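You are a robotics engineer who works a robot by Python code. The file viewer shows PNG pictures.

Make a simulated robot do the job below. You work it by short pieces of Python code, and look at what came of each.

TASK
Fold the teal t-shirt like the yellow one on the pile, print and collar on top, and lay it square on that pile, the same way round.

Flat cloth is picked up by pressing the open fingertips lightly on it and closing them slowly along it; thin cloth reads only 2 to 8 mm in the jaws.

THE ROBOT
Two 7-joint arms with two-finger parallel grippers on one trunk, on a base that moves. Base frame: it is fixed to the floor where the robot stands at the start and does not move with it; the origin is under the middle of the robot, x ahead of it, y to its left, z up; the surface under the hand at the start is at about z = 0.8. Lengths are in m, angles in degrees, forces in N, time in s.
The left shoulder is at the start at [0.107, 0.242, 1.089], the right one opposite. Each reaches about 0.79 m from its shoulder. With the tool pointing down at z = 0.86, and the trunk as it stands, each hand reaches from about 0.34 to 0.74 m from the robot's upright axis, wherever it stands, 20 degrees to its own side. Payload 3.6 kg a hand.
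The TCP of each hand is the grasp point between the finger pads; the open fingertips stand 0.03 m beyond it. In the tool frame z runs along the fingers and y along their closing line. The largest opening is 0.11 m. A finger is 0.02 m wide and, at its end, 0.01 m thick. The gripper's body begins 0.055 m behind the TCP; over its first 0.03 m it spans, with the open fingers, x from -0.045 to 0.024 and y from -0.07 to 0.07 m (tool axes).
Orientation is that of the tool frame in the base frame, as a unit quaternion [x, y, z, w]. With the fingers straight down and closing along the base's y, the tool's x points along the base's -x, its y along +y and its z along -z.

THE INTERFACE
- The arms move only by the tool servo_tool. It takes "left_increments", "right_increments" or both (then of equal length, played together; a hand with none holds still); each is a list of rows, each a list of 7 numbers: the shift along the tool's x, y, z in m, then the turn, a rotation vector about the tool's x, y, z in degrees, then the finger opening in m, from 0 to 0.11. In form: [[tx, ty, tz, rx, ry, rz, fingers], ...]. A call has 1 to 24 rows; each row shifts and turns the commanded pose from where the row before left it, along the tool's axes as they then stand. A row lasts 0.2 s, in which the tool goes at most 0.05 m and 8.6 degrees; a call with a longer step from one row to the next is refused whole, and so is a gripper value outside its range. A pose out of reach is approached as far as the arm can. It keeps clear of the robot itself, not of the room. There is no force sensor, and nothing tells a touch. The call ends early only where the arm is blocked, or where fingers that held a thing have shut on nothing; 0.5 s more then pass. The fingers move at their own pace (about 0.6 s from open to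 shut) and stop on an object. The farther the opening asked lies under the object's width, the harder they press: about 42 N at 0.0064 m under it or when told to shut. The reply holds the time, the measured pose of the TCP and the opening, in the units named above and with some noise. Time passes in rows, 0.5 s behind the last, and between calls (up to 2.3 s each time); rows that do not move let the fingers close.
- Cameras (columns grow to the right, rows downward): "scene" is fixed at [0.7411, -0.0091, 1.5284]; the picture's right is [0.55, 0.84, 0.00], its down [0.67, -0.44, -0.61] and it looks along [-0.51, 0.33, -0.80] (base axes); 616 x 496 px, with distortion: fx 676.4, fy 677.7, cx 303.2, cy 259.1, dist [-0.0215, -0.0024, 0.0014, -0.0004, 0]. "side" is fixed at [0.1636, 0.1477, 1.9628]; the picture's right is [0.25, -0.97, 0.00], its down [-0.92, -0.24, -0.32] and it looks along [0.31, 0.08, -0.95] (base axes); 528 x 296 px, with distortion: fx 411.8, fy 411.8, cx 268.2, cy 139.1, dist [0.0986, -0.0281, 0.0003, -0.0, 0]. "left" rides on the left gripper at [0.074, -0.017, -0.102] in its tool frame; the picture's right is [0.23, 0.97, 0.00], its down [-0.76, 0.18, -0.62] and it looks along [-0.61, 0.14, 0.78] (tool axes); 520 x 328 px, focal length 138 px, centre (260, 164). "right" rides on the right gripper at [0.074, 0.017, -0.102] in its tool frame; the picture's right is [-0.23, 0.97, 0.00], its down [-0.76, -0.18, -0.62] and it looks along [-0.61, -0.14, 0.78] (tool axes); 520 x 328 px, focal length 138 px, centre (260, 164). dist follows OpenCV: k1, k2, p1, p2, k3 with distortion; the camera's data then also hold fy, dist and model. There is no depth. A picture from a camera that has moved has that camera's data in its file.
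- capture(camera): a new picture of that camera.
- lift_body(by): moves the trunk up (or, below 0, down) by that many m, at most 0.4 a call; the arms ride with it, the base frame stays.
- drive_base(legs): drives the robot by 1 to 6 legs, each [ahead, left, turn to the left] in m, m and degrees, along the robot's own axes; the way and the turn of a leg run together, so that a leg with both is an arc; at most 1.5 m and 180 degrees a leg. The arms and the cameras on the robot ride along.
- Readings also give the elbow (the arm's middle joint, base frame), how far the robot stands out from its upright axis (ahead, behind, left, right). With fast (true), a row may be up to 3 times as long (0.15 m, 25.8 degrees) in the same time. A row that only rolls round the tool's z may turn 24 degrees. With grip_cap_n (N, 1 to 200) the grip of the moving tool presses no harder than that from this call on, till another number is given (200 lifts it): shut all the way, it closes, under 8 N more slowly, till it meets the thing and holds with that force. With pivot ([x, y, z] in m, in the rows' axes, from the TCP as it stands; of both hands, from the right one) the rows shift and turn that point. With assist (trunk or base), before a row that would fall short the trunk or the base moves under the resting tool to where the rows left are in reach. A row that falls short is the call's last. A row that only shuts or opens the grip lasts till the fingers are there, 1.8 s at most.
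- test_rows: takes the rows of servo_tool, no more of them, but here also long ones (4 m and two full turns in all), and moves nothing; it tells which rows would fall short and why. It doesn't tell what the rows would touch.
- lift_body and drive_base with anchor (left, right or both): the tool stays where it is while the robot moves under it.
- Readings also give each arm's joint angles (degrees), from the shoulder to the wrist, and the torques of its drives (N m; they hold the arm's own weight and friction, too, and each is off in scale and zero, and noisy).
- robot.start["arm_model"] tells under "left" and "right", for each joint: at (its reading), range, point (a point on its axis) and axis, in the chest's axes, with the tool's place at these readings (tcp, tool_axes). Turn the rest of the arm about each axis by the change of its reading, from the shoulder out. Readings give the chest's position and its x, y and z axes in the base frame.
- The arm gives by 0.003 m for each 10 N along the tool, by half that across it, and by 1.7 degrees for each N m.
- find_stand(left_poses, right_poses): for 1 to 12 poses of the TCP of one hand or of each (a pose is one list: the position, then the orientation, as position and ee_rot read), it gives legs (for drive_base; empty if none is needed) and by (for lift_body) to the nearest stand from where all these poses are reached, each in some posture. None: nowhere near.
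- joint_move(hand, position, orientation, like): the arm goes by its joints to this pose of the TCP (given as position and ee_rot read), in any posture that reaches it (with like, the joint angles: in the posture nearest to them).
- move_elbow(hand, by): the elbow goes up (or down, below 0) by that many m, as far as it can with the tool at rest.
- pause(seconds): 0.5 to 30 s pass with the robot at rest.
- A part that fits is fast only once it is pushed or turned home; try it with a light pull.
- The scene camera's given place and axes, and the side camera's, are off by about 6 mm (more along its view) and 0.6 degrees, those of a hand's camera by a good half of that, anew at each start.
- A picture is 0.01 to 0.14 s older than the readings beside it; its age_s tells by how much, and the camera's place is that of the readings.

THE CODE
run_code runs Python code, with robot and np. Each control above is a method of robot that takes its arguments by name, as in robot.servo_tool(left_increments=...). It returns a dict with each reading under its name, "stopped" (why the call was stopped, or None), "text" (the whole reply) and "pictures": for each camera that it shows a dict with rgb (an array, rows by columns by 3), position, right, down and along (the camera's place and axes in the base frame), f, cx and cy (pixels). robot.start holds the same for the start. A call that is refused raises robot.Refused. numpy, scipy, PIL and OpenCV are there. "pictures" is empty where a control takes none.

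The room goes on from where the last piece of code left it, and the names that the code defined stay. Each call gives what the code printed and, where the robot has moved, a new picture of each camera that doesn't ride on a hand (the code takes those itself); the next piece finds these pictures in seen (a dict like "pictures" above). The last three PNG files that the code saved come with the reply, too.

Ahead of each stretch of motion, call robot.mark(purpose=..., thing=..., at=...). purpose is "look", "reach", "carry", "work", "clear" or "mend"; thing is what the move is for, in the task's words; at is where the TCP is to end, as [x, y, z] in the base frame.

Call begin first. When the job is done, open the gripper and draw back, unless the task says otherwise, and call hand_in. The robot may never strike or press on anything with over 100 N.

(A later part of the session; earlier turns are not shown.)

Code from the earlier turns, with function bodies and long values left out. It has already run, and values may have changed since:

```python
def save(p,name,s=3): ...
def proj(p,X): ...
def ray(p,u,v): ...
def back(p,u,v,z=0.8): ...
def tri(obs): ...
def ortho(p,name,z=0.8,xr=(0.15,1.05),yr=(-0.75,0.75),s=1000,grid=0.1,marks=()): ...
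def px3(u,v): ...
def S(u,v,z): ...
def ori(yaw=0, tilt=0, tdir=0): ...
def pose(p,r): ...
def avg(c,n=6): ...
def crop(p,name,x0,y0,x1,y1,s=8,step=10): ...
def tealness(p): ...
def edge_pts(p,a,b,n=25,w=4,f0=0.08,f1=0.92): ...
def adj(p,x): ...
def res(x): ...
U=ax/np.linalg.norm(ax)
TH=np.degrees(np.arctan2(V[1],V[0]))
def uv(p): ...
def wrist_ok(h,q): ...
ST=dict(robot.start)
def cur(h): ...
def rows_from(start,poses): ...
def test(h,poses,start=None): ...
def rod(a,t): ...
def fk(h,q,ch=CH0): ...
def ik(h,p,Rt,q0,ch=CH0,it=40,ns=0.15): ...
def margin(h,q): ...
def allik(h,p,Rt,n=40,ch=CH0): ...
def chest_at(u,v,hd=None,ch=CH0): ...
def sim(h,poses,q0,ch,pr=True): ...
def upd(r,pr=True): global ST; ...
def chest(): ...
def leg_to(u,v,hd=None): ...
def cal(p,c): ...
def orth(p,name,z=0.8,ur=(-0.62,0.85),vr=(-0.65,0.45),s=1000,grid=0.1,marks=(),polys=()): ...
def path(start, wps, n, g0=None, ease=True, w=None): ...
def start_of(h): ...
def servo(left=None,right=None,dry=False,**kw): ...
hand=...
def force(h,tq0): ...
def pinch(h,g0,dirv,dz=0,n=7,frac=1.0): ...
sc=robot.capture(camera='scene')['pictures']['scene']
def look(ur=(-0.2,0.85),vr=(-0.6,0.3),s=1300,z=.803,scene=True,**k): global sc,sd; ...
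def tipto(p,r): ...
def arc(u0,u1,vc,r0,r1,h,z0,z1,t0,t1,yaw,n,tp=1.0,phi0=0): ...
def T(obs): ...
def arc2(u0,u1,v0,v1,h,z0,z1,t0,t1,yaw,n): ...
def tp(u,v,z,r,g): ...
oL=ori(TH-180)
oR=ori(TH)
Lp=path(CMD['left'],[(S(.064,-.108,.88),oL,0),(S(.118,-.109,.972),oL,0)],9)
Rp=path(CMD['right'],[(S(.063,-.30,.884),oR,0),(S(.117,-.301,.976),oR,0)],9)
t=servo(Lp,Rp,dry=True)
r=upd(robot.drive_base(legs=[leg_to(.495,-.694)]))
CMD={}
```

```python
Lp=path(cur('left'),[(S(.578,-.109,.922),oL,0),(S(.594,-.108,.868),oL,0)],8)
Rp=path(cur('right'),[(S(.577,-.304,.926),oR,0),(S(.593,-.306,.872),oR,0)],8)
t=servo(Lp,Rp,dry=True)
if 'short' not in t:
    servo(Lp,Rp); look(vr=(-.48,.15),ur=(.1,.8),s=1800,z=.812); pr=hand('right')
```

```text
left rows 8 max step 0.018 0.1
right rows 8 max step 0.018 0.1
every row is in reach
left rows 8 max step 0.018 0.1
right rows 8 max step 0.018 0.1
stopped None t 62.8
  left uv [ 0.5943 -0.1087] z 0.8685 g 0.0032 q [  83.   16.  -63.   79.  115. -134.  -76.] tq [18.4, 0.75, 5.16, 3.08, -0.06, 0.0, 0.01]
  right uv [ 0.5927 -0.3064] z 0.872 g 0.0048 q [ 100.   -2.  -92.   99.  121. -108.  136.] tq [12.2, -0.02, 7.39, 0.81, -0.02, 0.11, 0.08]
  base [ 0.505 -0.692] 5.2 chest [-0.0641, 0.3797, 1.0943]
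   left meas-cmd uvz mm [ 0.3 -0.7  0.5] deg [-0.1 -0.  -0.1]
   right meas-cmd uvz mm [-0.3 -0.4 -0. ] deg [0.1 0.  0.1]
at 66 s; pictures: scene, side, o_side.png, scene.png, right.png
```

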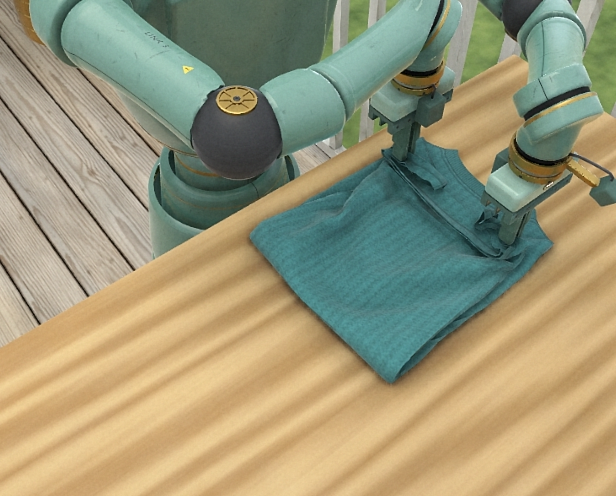

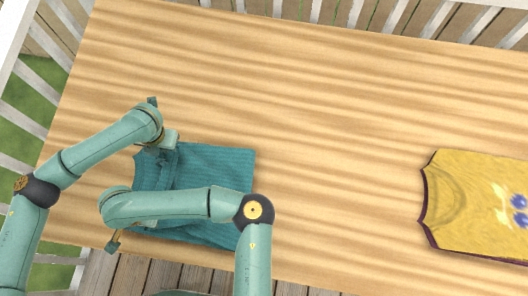

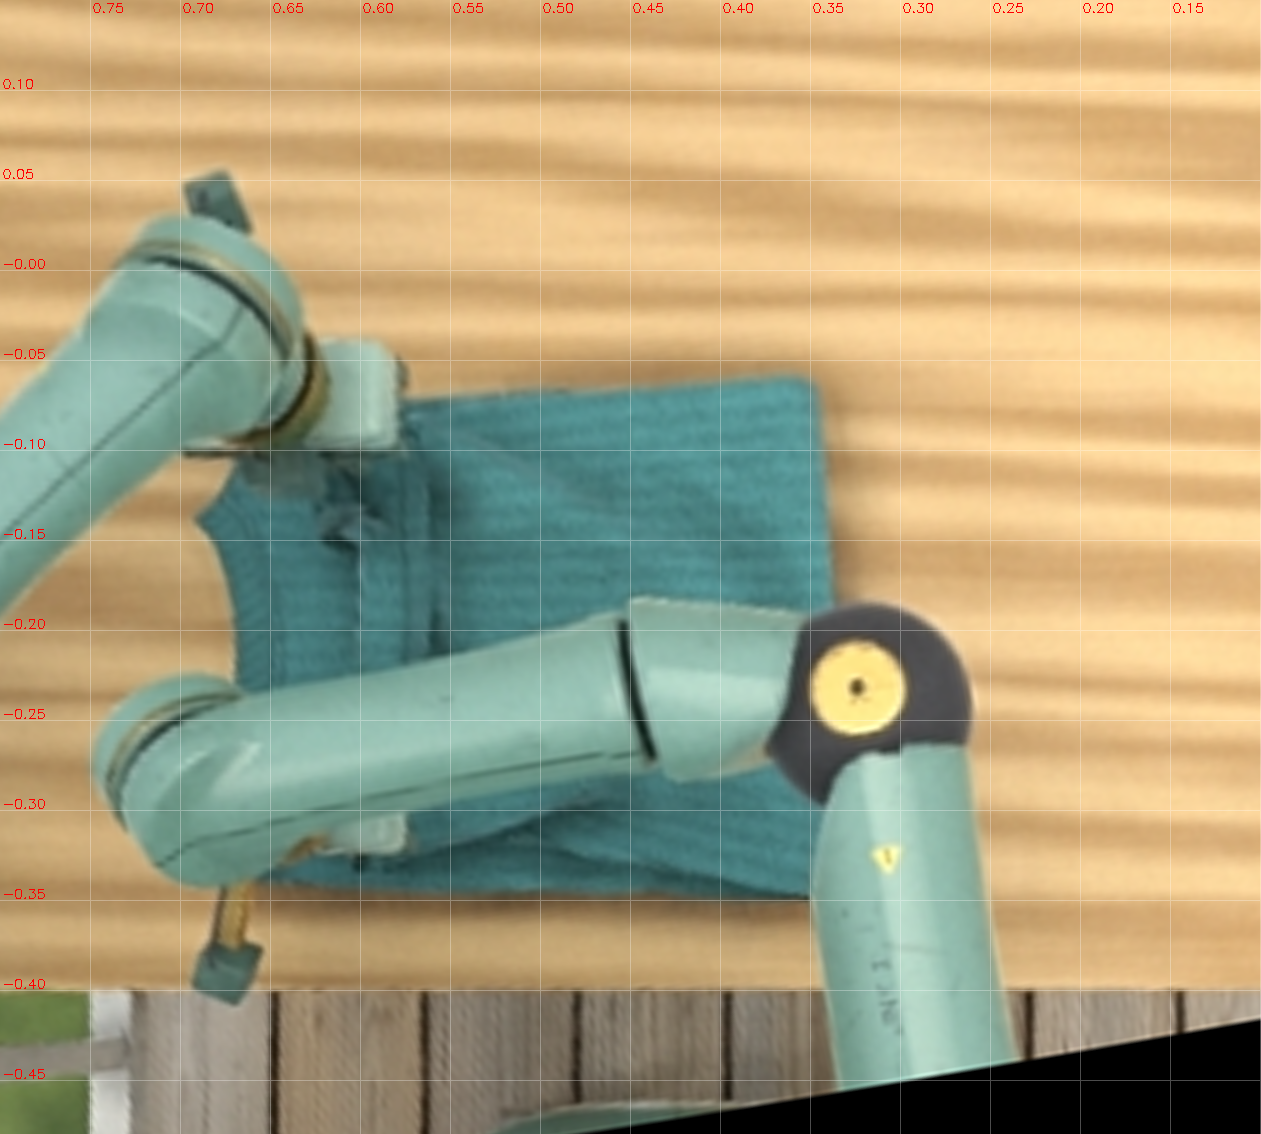

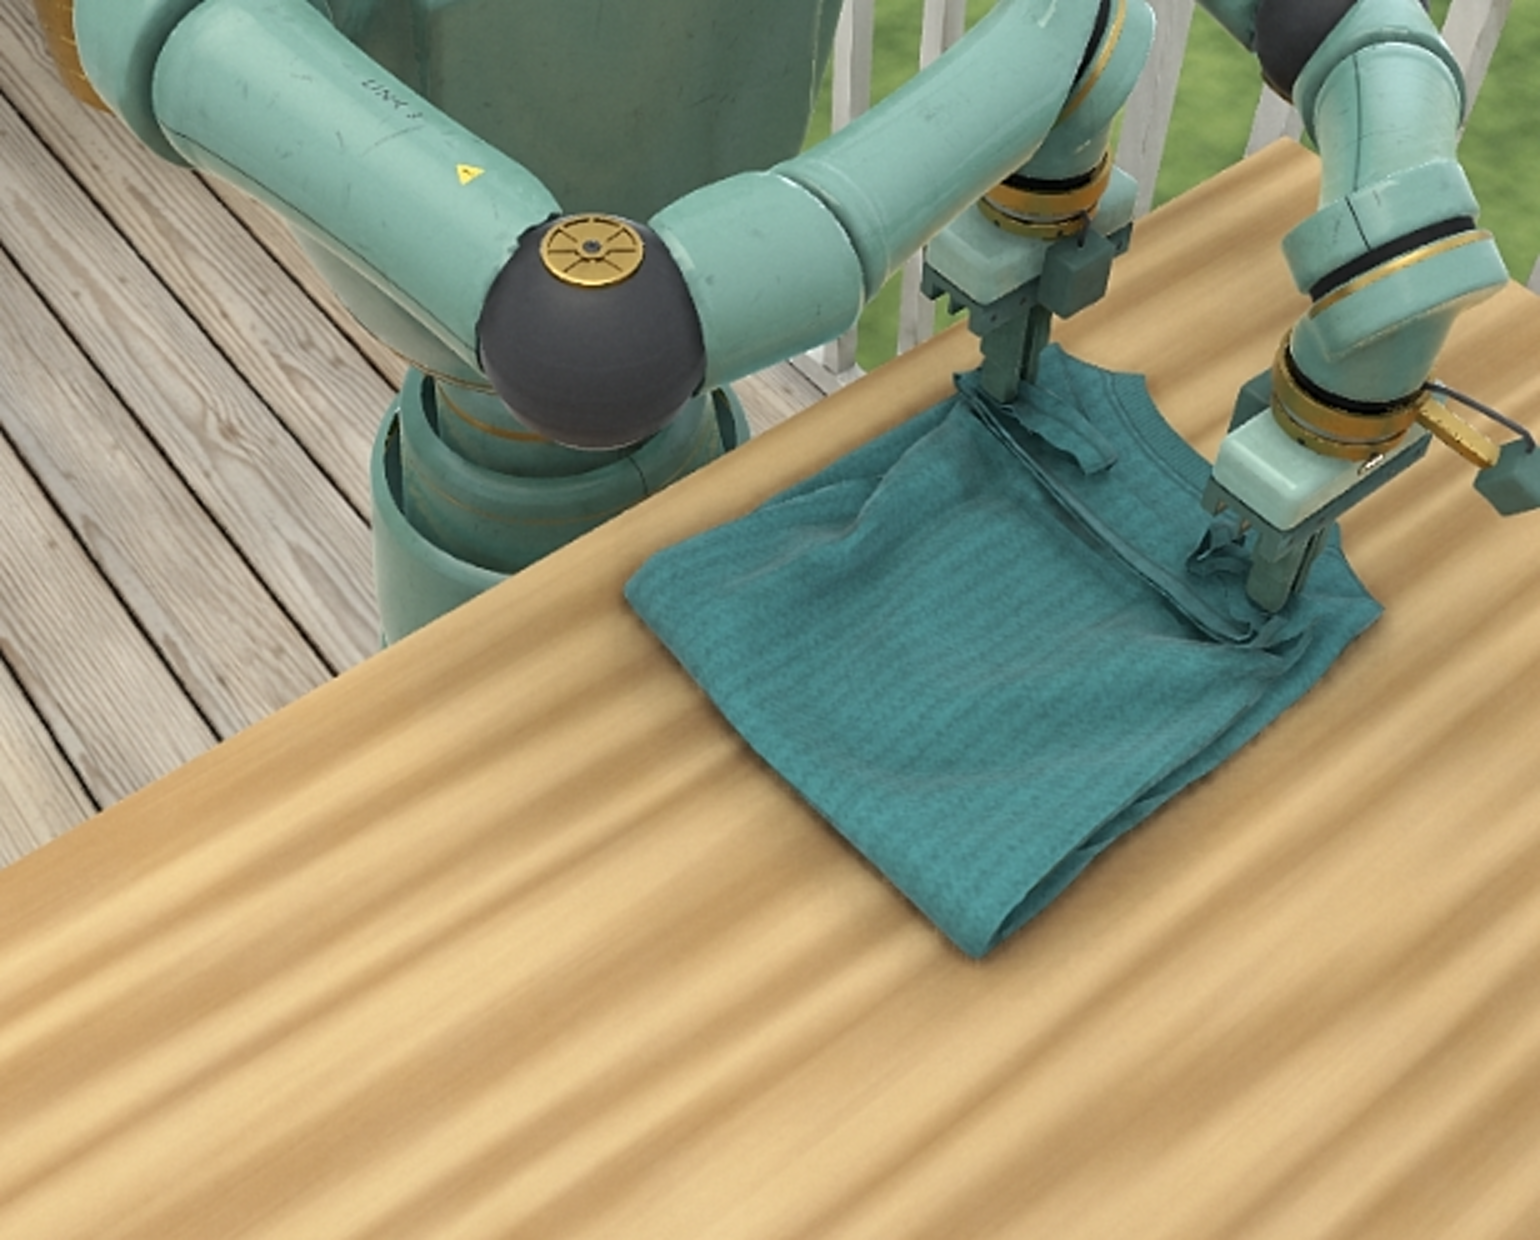

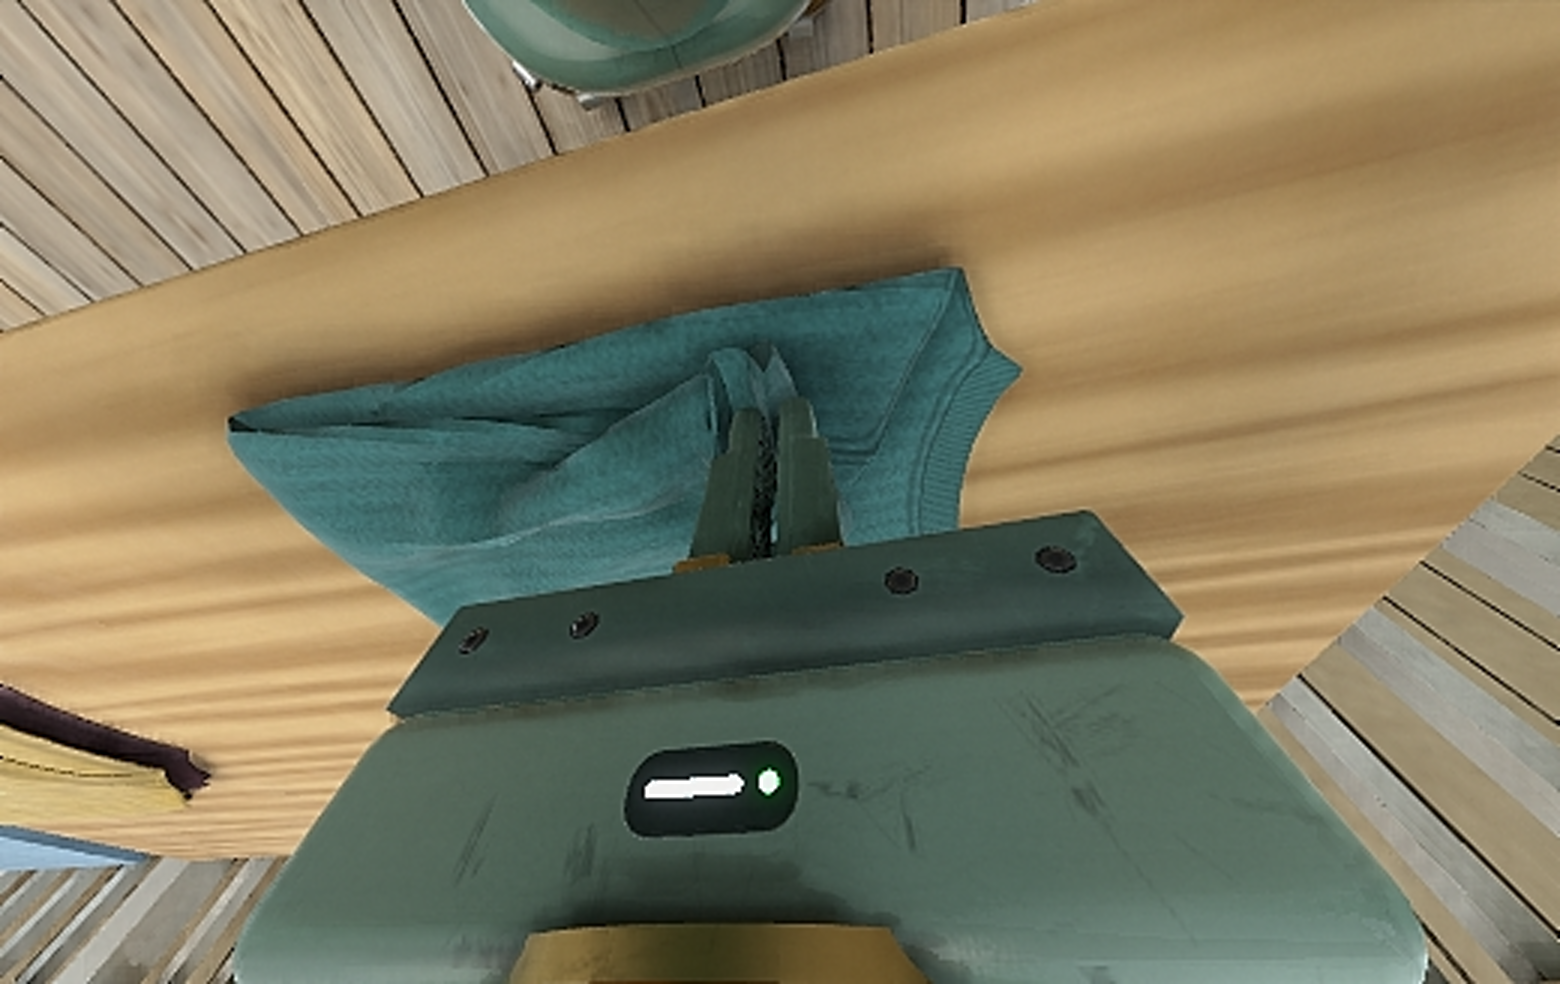

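```python
robot.mark(purpose='clear',thing='teal t-shirt, hem',at=list(map(float,S(.65,-.11,.92))))
def rel(v,yaw,dz):
    o=lambda t: ori(yaw,t,TH+90)
    P_=[tp(.586,v,.839+dz,o(2),.02),tp(.576,v,.840+dz,o(6),.042),tp(.567,v,.838+dz,o(11),.06)]
    P_+=path(P_[-1][:2],[tp(.575,v,.829+dz,o(15),.06),tp(.662,v,.824+dz,o(15),.035),tp(.66,v,.89+dz,o(8),.035)],14,g0=.06)
    return P_
Lp=rel(-.112,TH-180,0);Rp=rel(-.302,TH,.003)
t=servo(Lp,Rp,dry=True)
if 'short' not in t:
    servo(Lp,Rp); look(vr=(-.48,.15),ur=(.1,.8),s=1800,z=.812); pr=hand('right')
```

```text
left rows 17 max step 0.019 5.0
right rows 17 max step 0.019 5.0
every row is in reach
left rows 17 max step 0.019 5.0
right rows 17 max step 0.019 5.0
stopped None t 69.6
  left uv [ 0.6561 -0.1119] z 0.9205 g 0.0342 q [  94.   24.  -71.   83.  130. -142.  -69.] tq [18.52, 0.59, 5.73, 1.2, -0.06, -0.15, -0.02]
  right uv [ 0.6557 -0.3022] z 0.9226 g 0.0349 q [ 102.   -9.  -84.   91.  120. -107.  134.] tq [12.92, 0.06, 7.66, 0.59, 0.05, 0.03, 0.07]
  base [ 0.505 -0.692] 5.2 chest [-0.064, 0.3797, 1.0943]
   left meas-cmd uvz mm [0.2 0.1 0.8] deg [ 0.2 -0.1  0.1]
   right meas-cmd uvz mm [-0.1 -0.2 -0.1] deg [0.1 0.1 0. ]
at 70 s; pictures: scene, side, o_side.png, scene.png, right.png
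```

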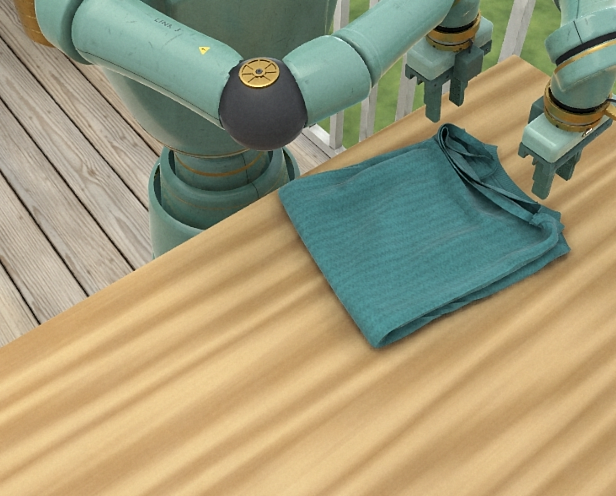

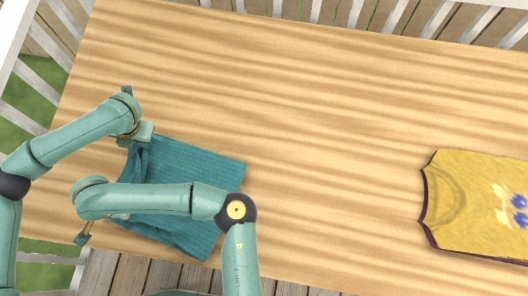

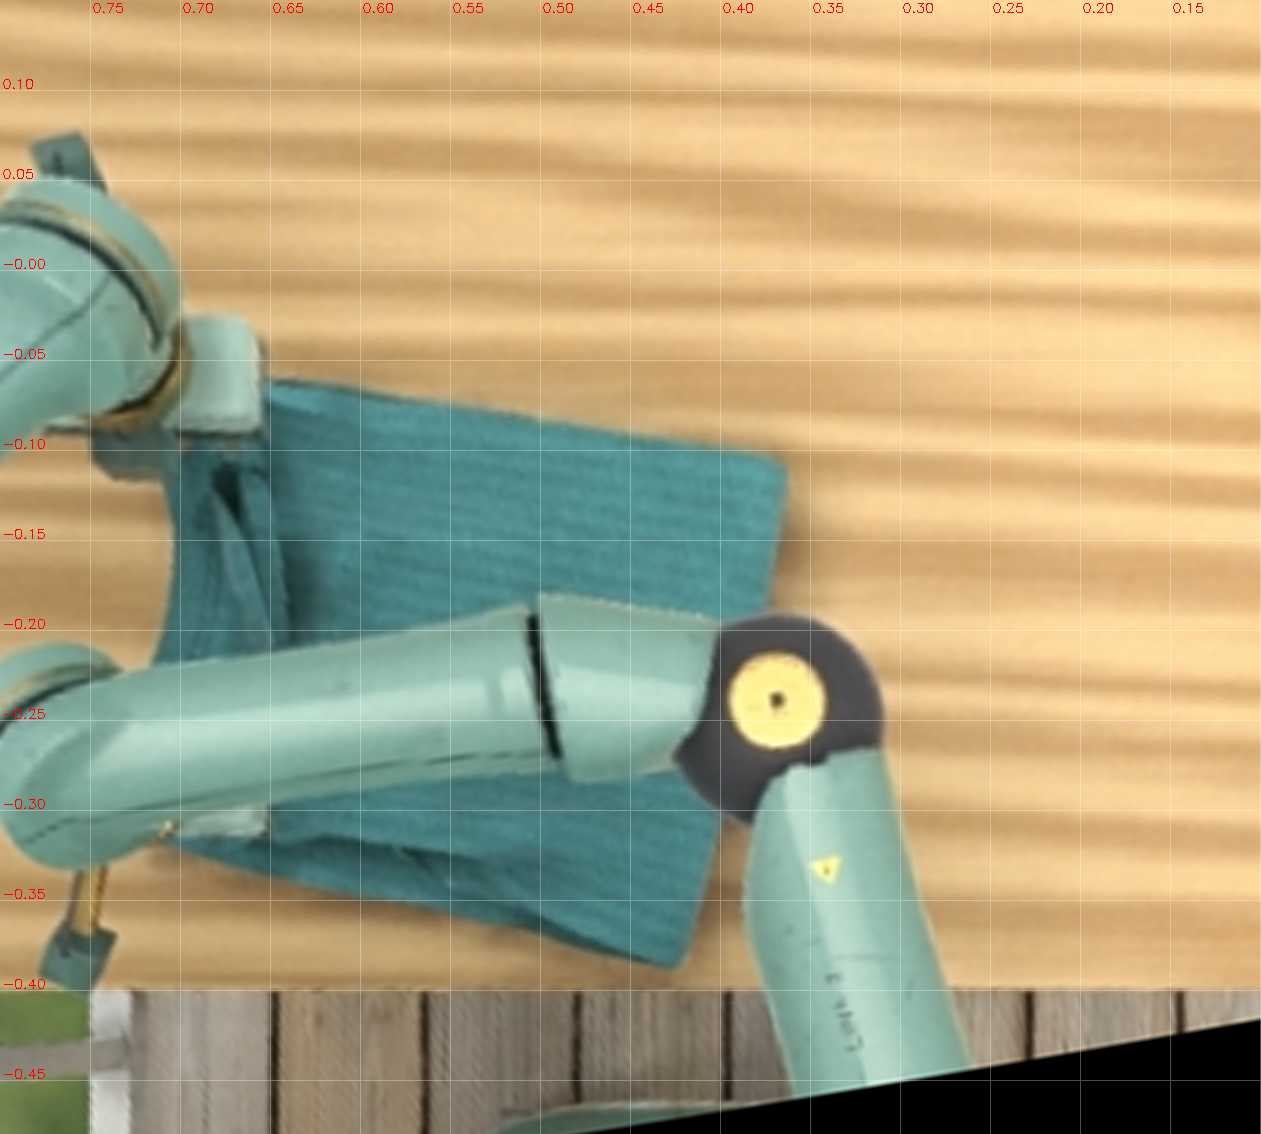

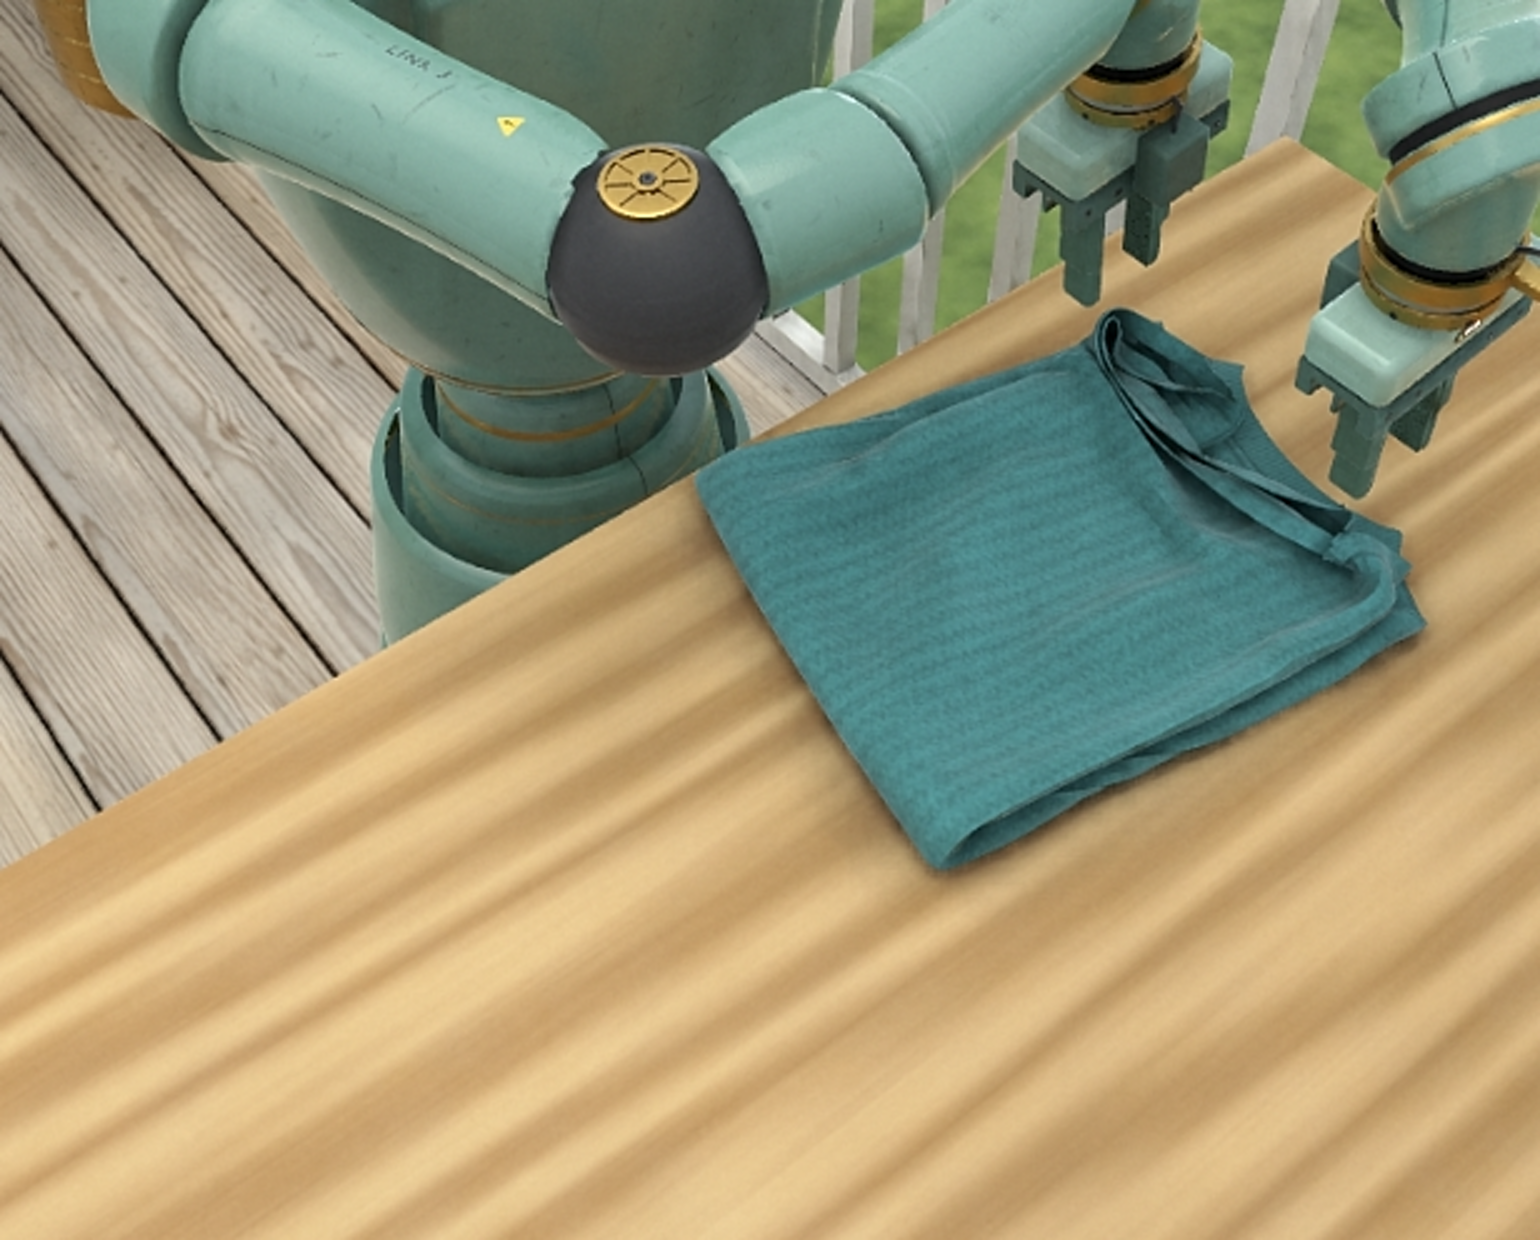

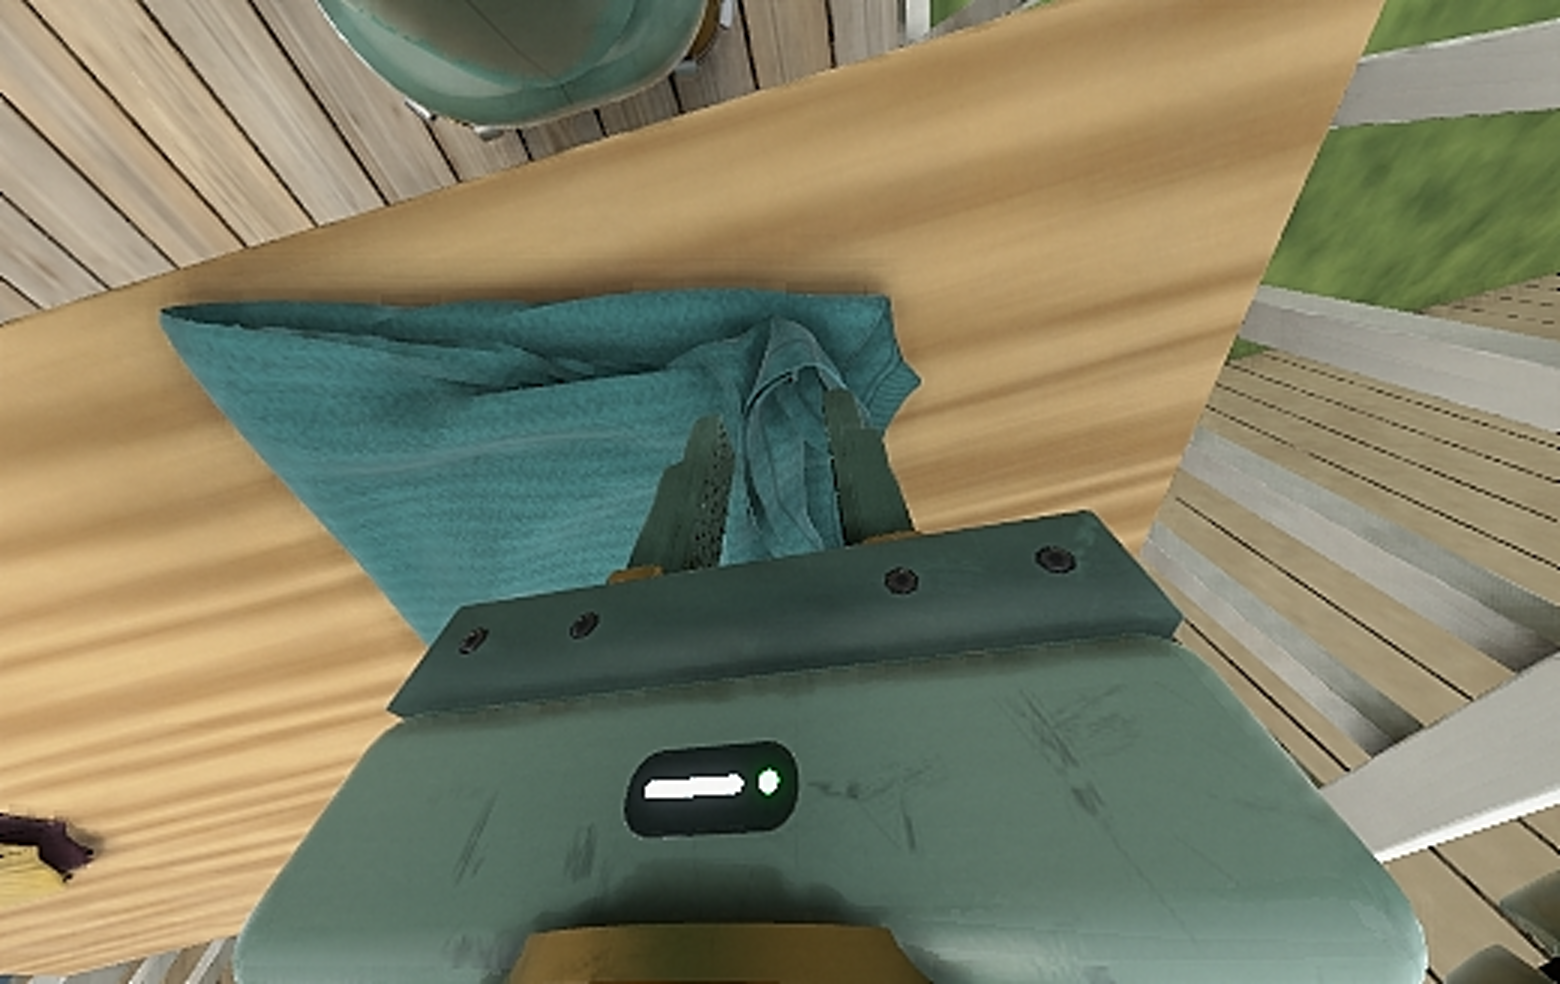

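```python
pl=avg('left',4);pr=avg('right',4)
crop(sc,'c1.png',410,105,590,275,7); crop(pl,'c2.png',170,70,350,200,7); crop(pr,'c3.png',190,80,330,195,8)
```

```text
at 70 s; pictures: c1.png, c2.png, c3.png
```

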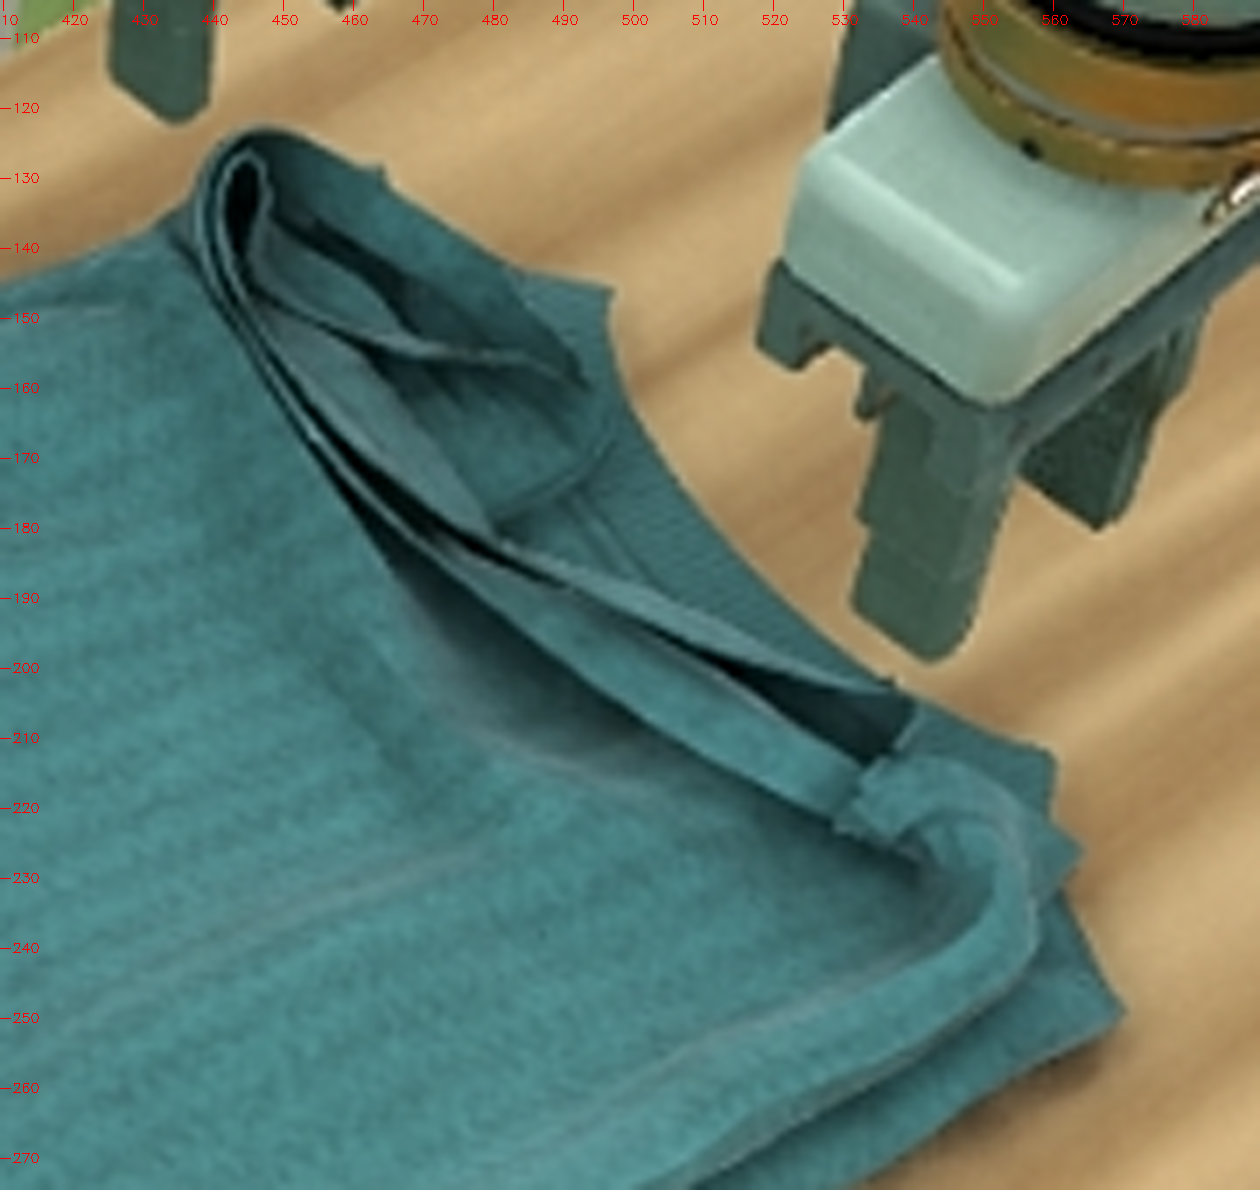

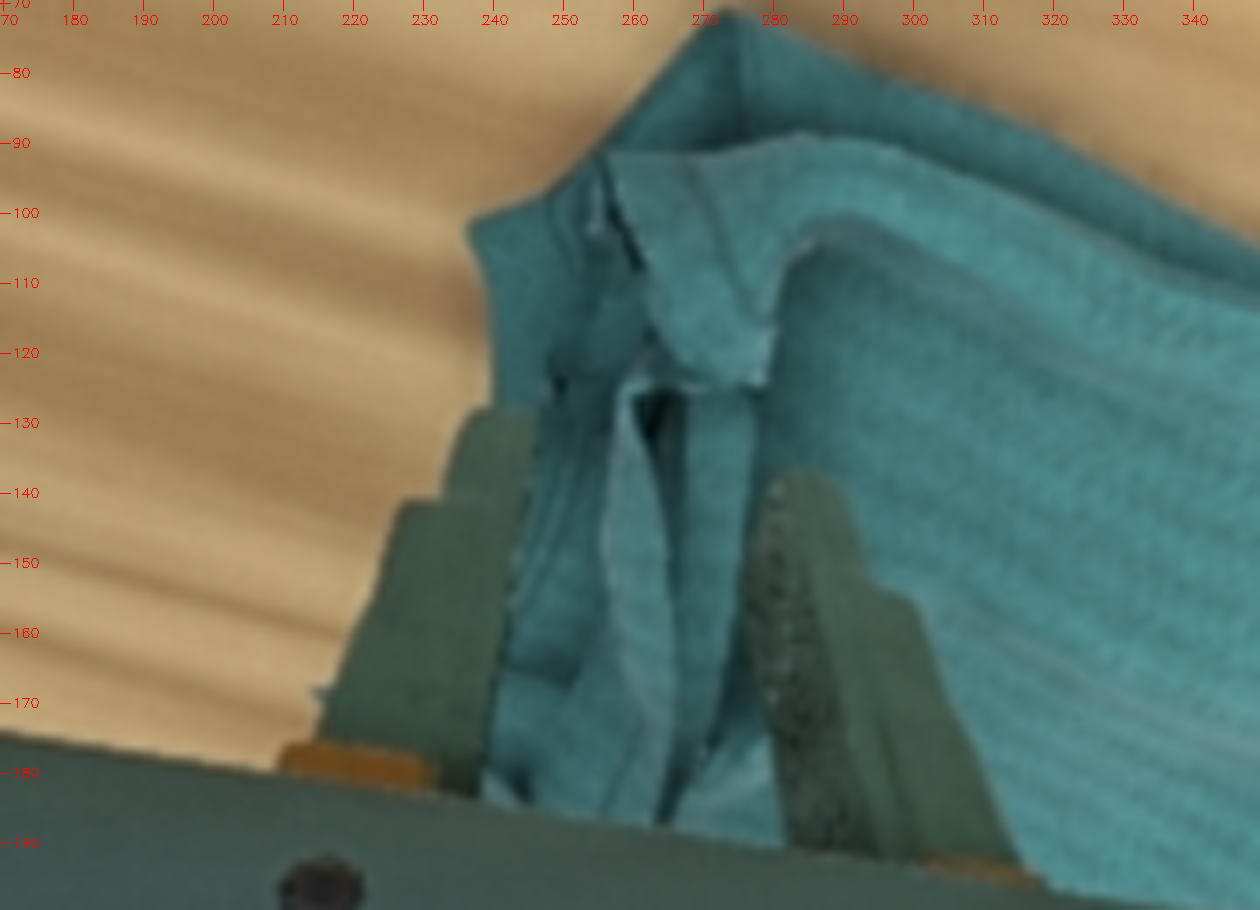

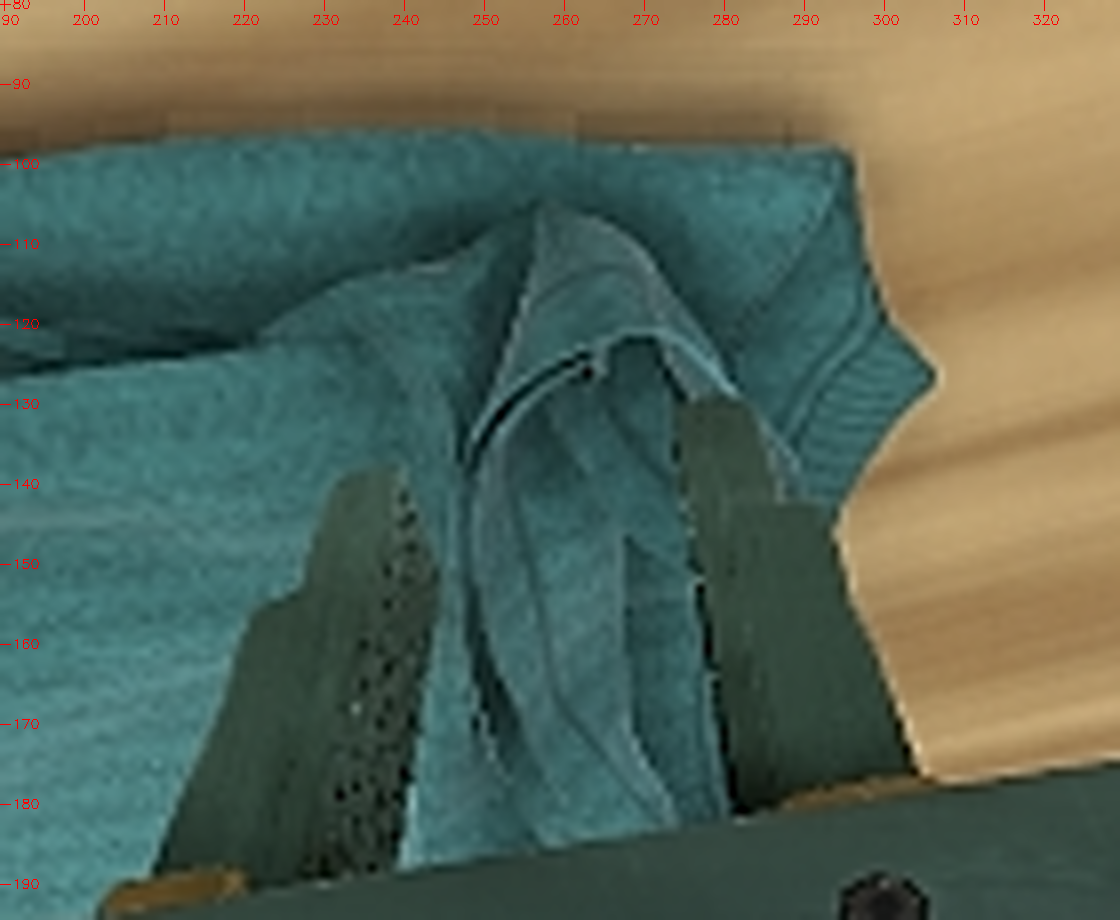

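```python
print('near wall top');T([(sc,445,126),(pr,268,121)])
print('far wall top');T([(sc,530,222),(pl,278.5,124)])
print('far hem corner');T([(sc,564,226),(pl,256,91)])
print('far shoulder');T([(sc,570.5,249),(pl,274,71)])
print('near shoulder');T([(sc,464,128.5),(pr,295,98)])
print('collar near');T([(sc,497,146),(pr,307,126.5),(pl,214,168.5)])
print('collar far');T([(sc,560,212),(pl,236.5,102)])
print('fold near');T([(sc,278.5,191),(pr,*px3(160,313)),(sd,*proj(sd,S(.423,-.388,.812)))])
print('fold far');T([(sc,377,347),(sd,*proj(sd,S(.362,-.108,.812)))])
print('mid wall', [ (z,uv(back(sc,490,195,z)).round(3)) for z in (.83,.845,.86)],[ (z,uv(back(sd,*proj(sd,S(.64,-.18,.812)),z)).round(3)) for z in (.83,.845,.86)])
```

```text
near wall top
[ 0.677 -0.306] 0.8488 [array([0.1, 0. ]), array([-0.1, -0. ])]
far wall top
[ 0.643 -0.108] 0.8346 [array([1.4, 1.7]), array([-0.5,  2.1])]
far hem corner
[ 0.683 -0.078] 0.8251 [array([2.1, 1.5]), array([-0.1,  2.9])]
far shoulder
[ 0.667 -0.051] 0.8155 [array([1.7, 0.9]), array([0. , 2.3])]
near shoulder
[ 0.73  -0.312] 0.809 [array([-1.4,  0.5]), array([1.4, 0.6])]
collar near
[ 0.749 -0.256] 0.7995 [array([-1. ,  1.9]), array([-0.3,  0.5]), array([-1.6,  0.7])]
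collar far
[ 0.71  -0.102] 0.8123 [array([1.9, 1.7]), array([-0.2,  2.6])]
fold near
[ 0.424 -0.387] 0.8092 [array([-1.4, -0.3]), array([1.3, 0.3]), array([-0.3, -0.4])]
fold far
[ 0.364 -0.106] 0.8088 [array([-1.5,  0.4]), array([-0.5, -0.4])]
mid wall [(0.83, array([ 0.642, -0.18 ])), (0.845, array([ 0.629, -0.173])), (0.86, array([ 0.617, -0.165]))] [(0.83, array([ 0.634, -0.183])), (0.845, array([ 0.629, -0.186])), (0.86, array([ 0.624, -0.189]))]
at 70 s; pictures: none, as the robot has not moved
```

```python
robot.mark(purpose='mend',thing='teal t-shirt: lay the curled hem flat',at=list(map(float,S(.655,-.11,.842))))
def spread(h,u,v,ztip,yaw,tdir,tilt=8,gmax=.078,n0=8,n=8):
    r=ori(yaw,tilt,tdir); d=np.array([np.cos(np.radians(tdir)),np.sin(np.radians(tdir)),0])
    yv=r.apply([0,1,0]); yv=yv*np.sign(yv@d)
    p=tipto(S(u,v,ztip),r)
    P_=path(start_of(h),[(p-0.004*d+[0,0,.035],r,.004),(p,r,.004)],n0,g0=ST[h+'_gripper_width'])
    P_=[(a,b,(g if g>.014 else 0.)) for a,b,g in P_]
    for i in range(1,n+1):
        g=.006+(gmax-.006)*i/n; P_.append((p+yv*g/2,r,g))
    P_+=path(P_[-1][:2],[(P_[-1][0]+[0,0,.06],r,gmax)],5)
    return P_
Lp=spread('left',.620,-.118,.8058,TH-193,TH+77);Rp=spread('right',.638,-.292,.8098,TH-13,TH+77)
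t=servo(Lp,Rp,dry=True)
if 'short' not in t:
    servo(Lp,Rp); look(vr=(-.48,.15),ur=(.1,.8),s=1800,z=.812); pr=hand('right')
```

```text
left rows 21 max step 0.018 3.2
right rows 21 max step 0.018 3.4
every row is in reach
left rows 21 max step 0.018 3.2
right rows 21 max step 0.018 3.4
stopped None t 74.2
  left uv [ 0.6538 -0.1105] z 0.9017 g 0.0784 q [  90.   24.  -68.   85.  124. -142.  -84.] tq [18.32, 0.45, 5.6, 1.63, -0.08, -0.16, -0.02]
  right uv [ 0.6712 -0.2846] z 0.9049 g 0.0781 q [ 100.  -12.  -86.   85.  116. -105.  143.] tq [12.08, -1.38, 7.18, 0.11, -0.07, 0.09, -0.01]
  base [ 0.505 -0.692] 5.2 chest [-0.064, 0.3797, 1.0942]
   left meas-cmd uvz mm [ 0.3 -0.3  0.8] deg [-0.1  0.  -0.2]
   right meas-cmd uvz mm [-0.4 -0.3 -0. ] deg [0.2 0.1 0.1]
at 74 s; pictures: scene, side, o_side.png, scene.png, right.png
```

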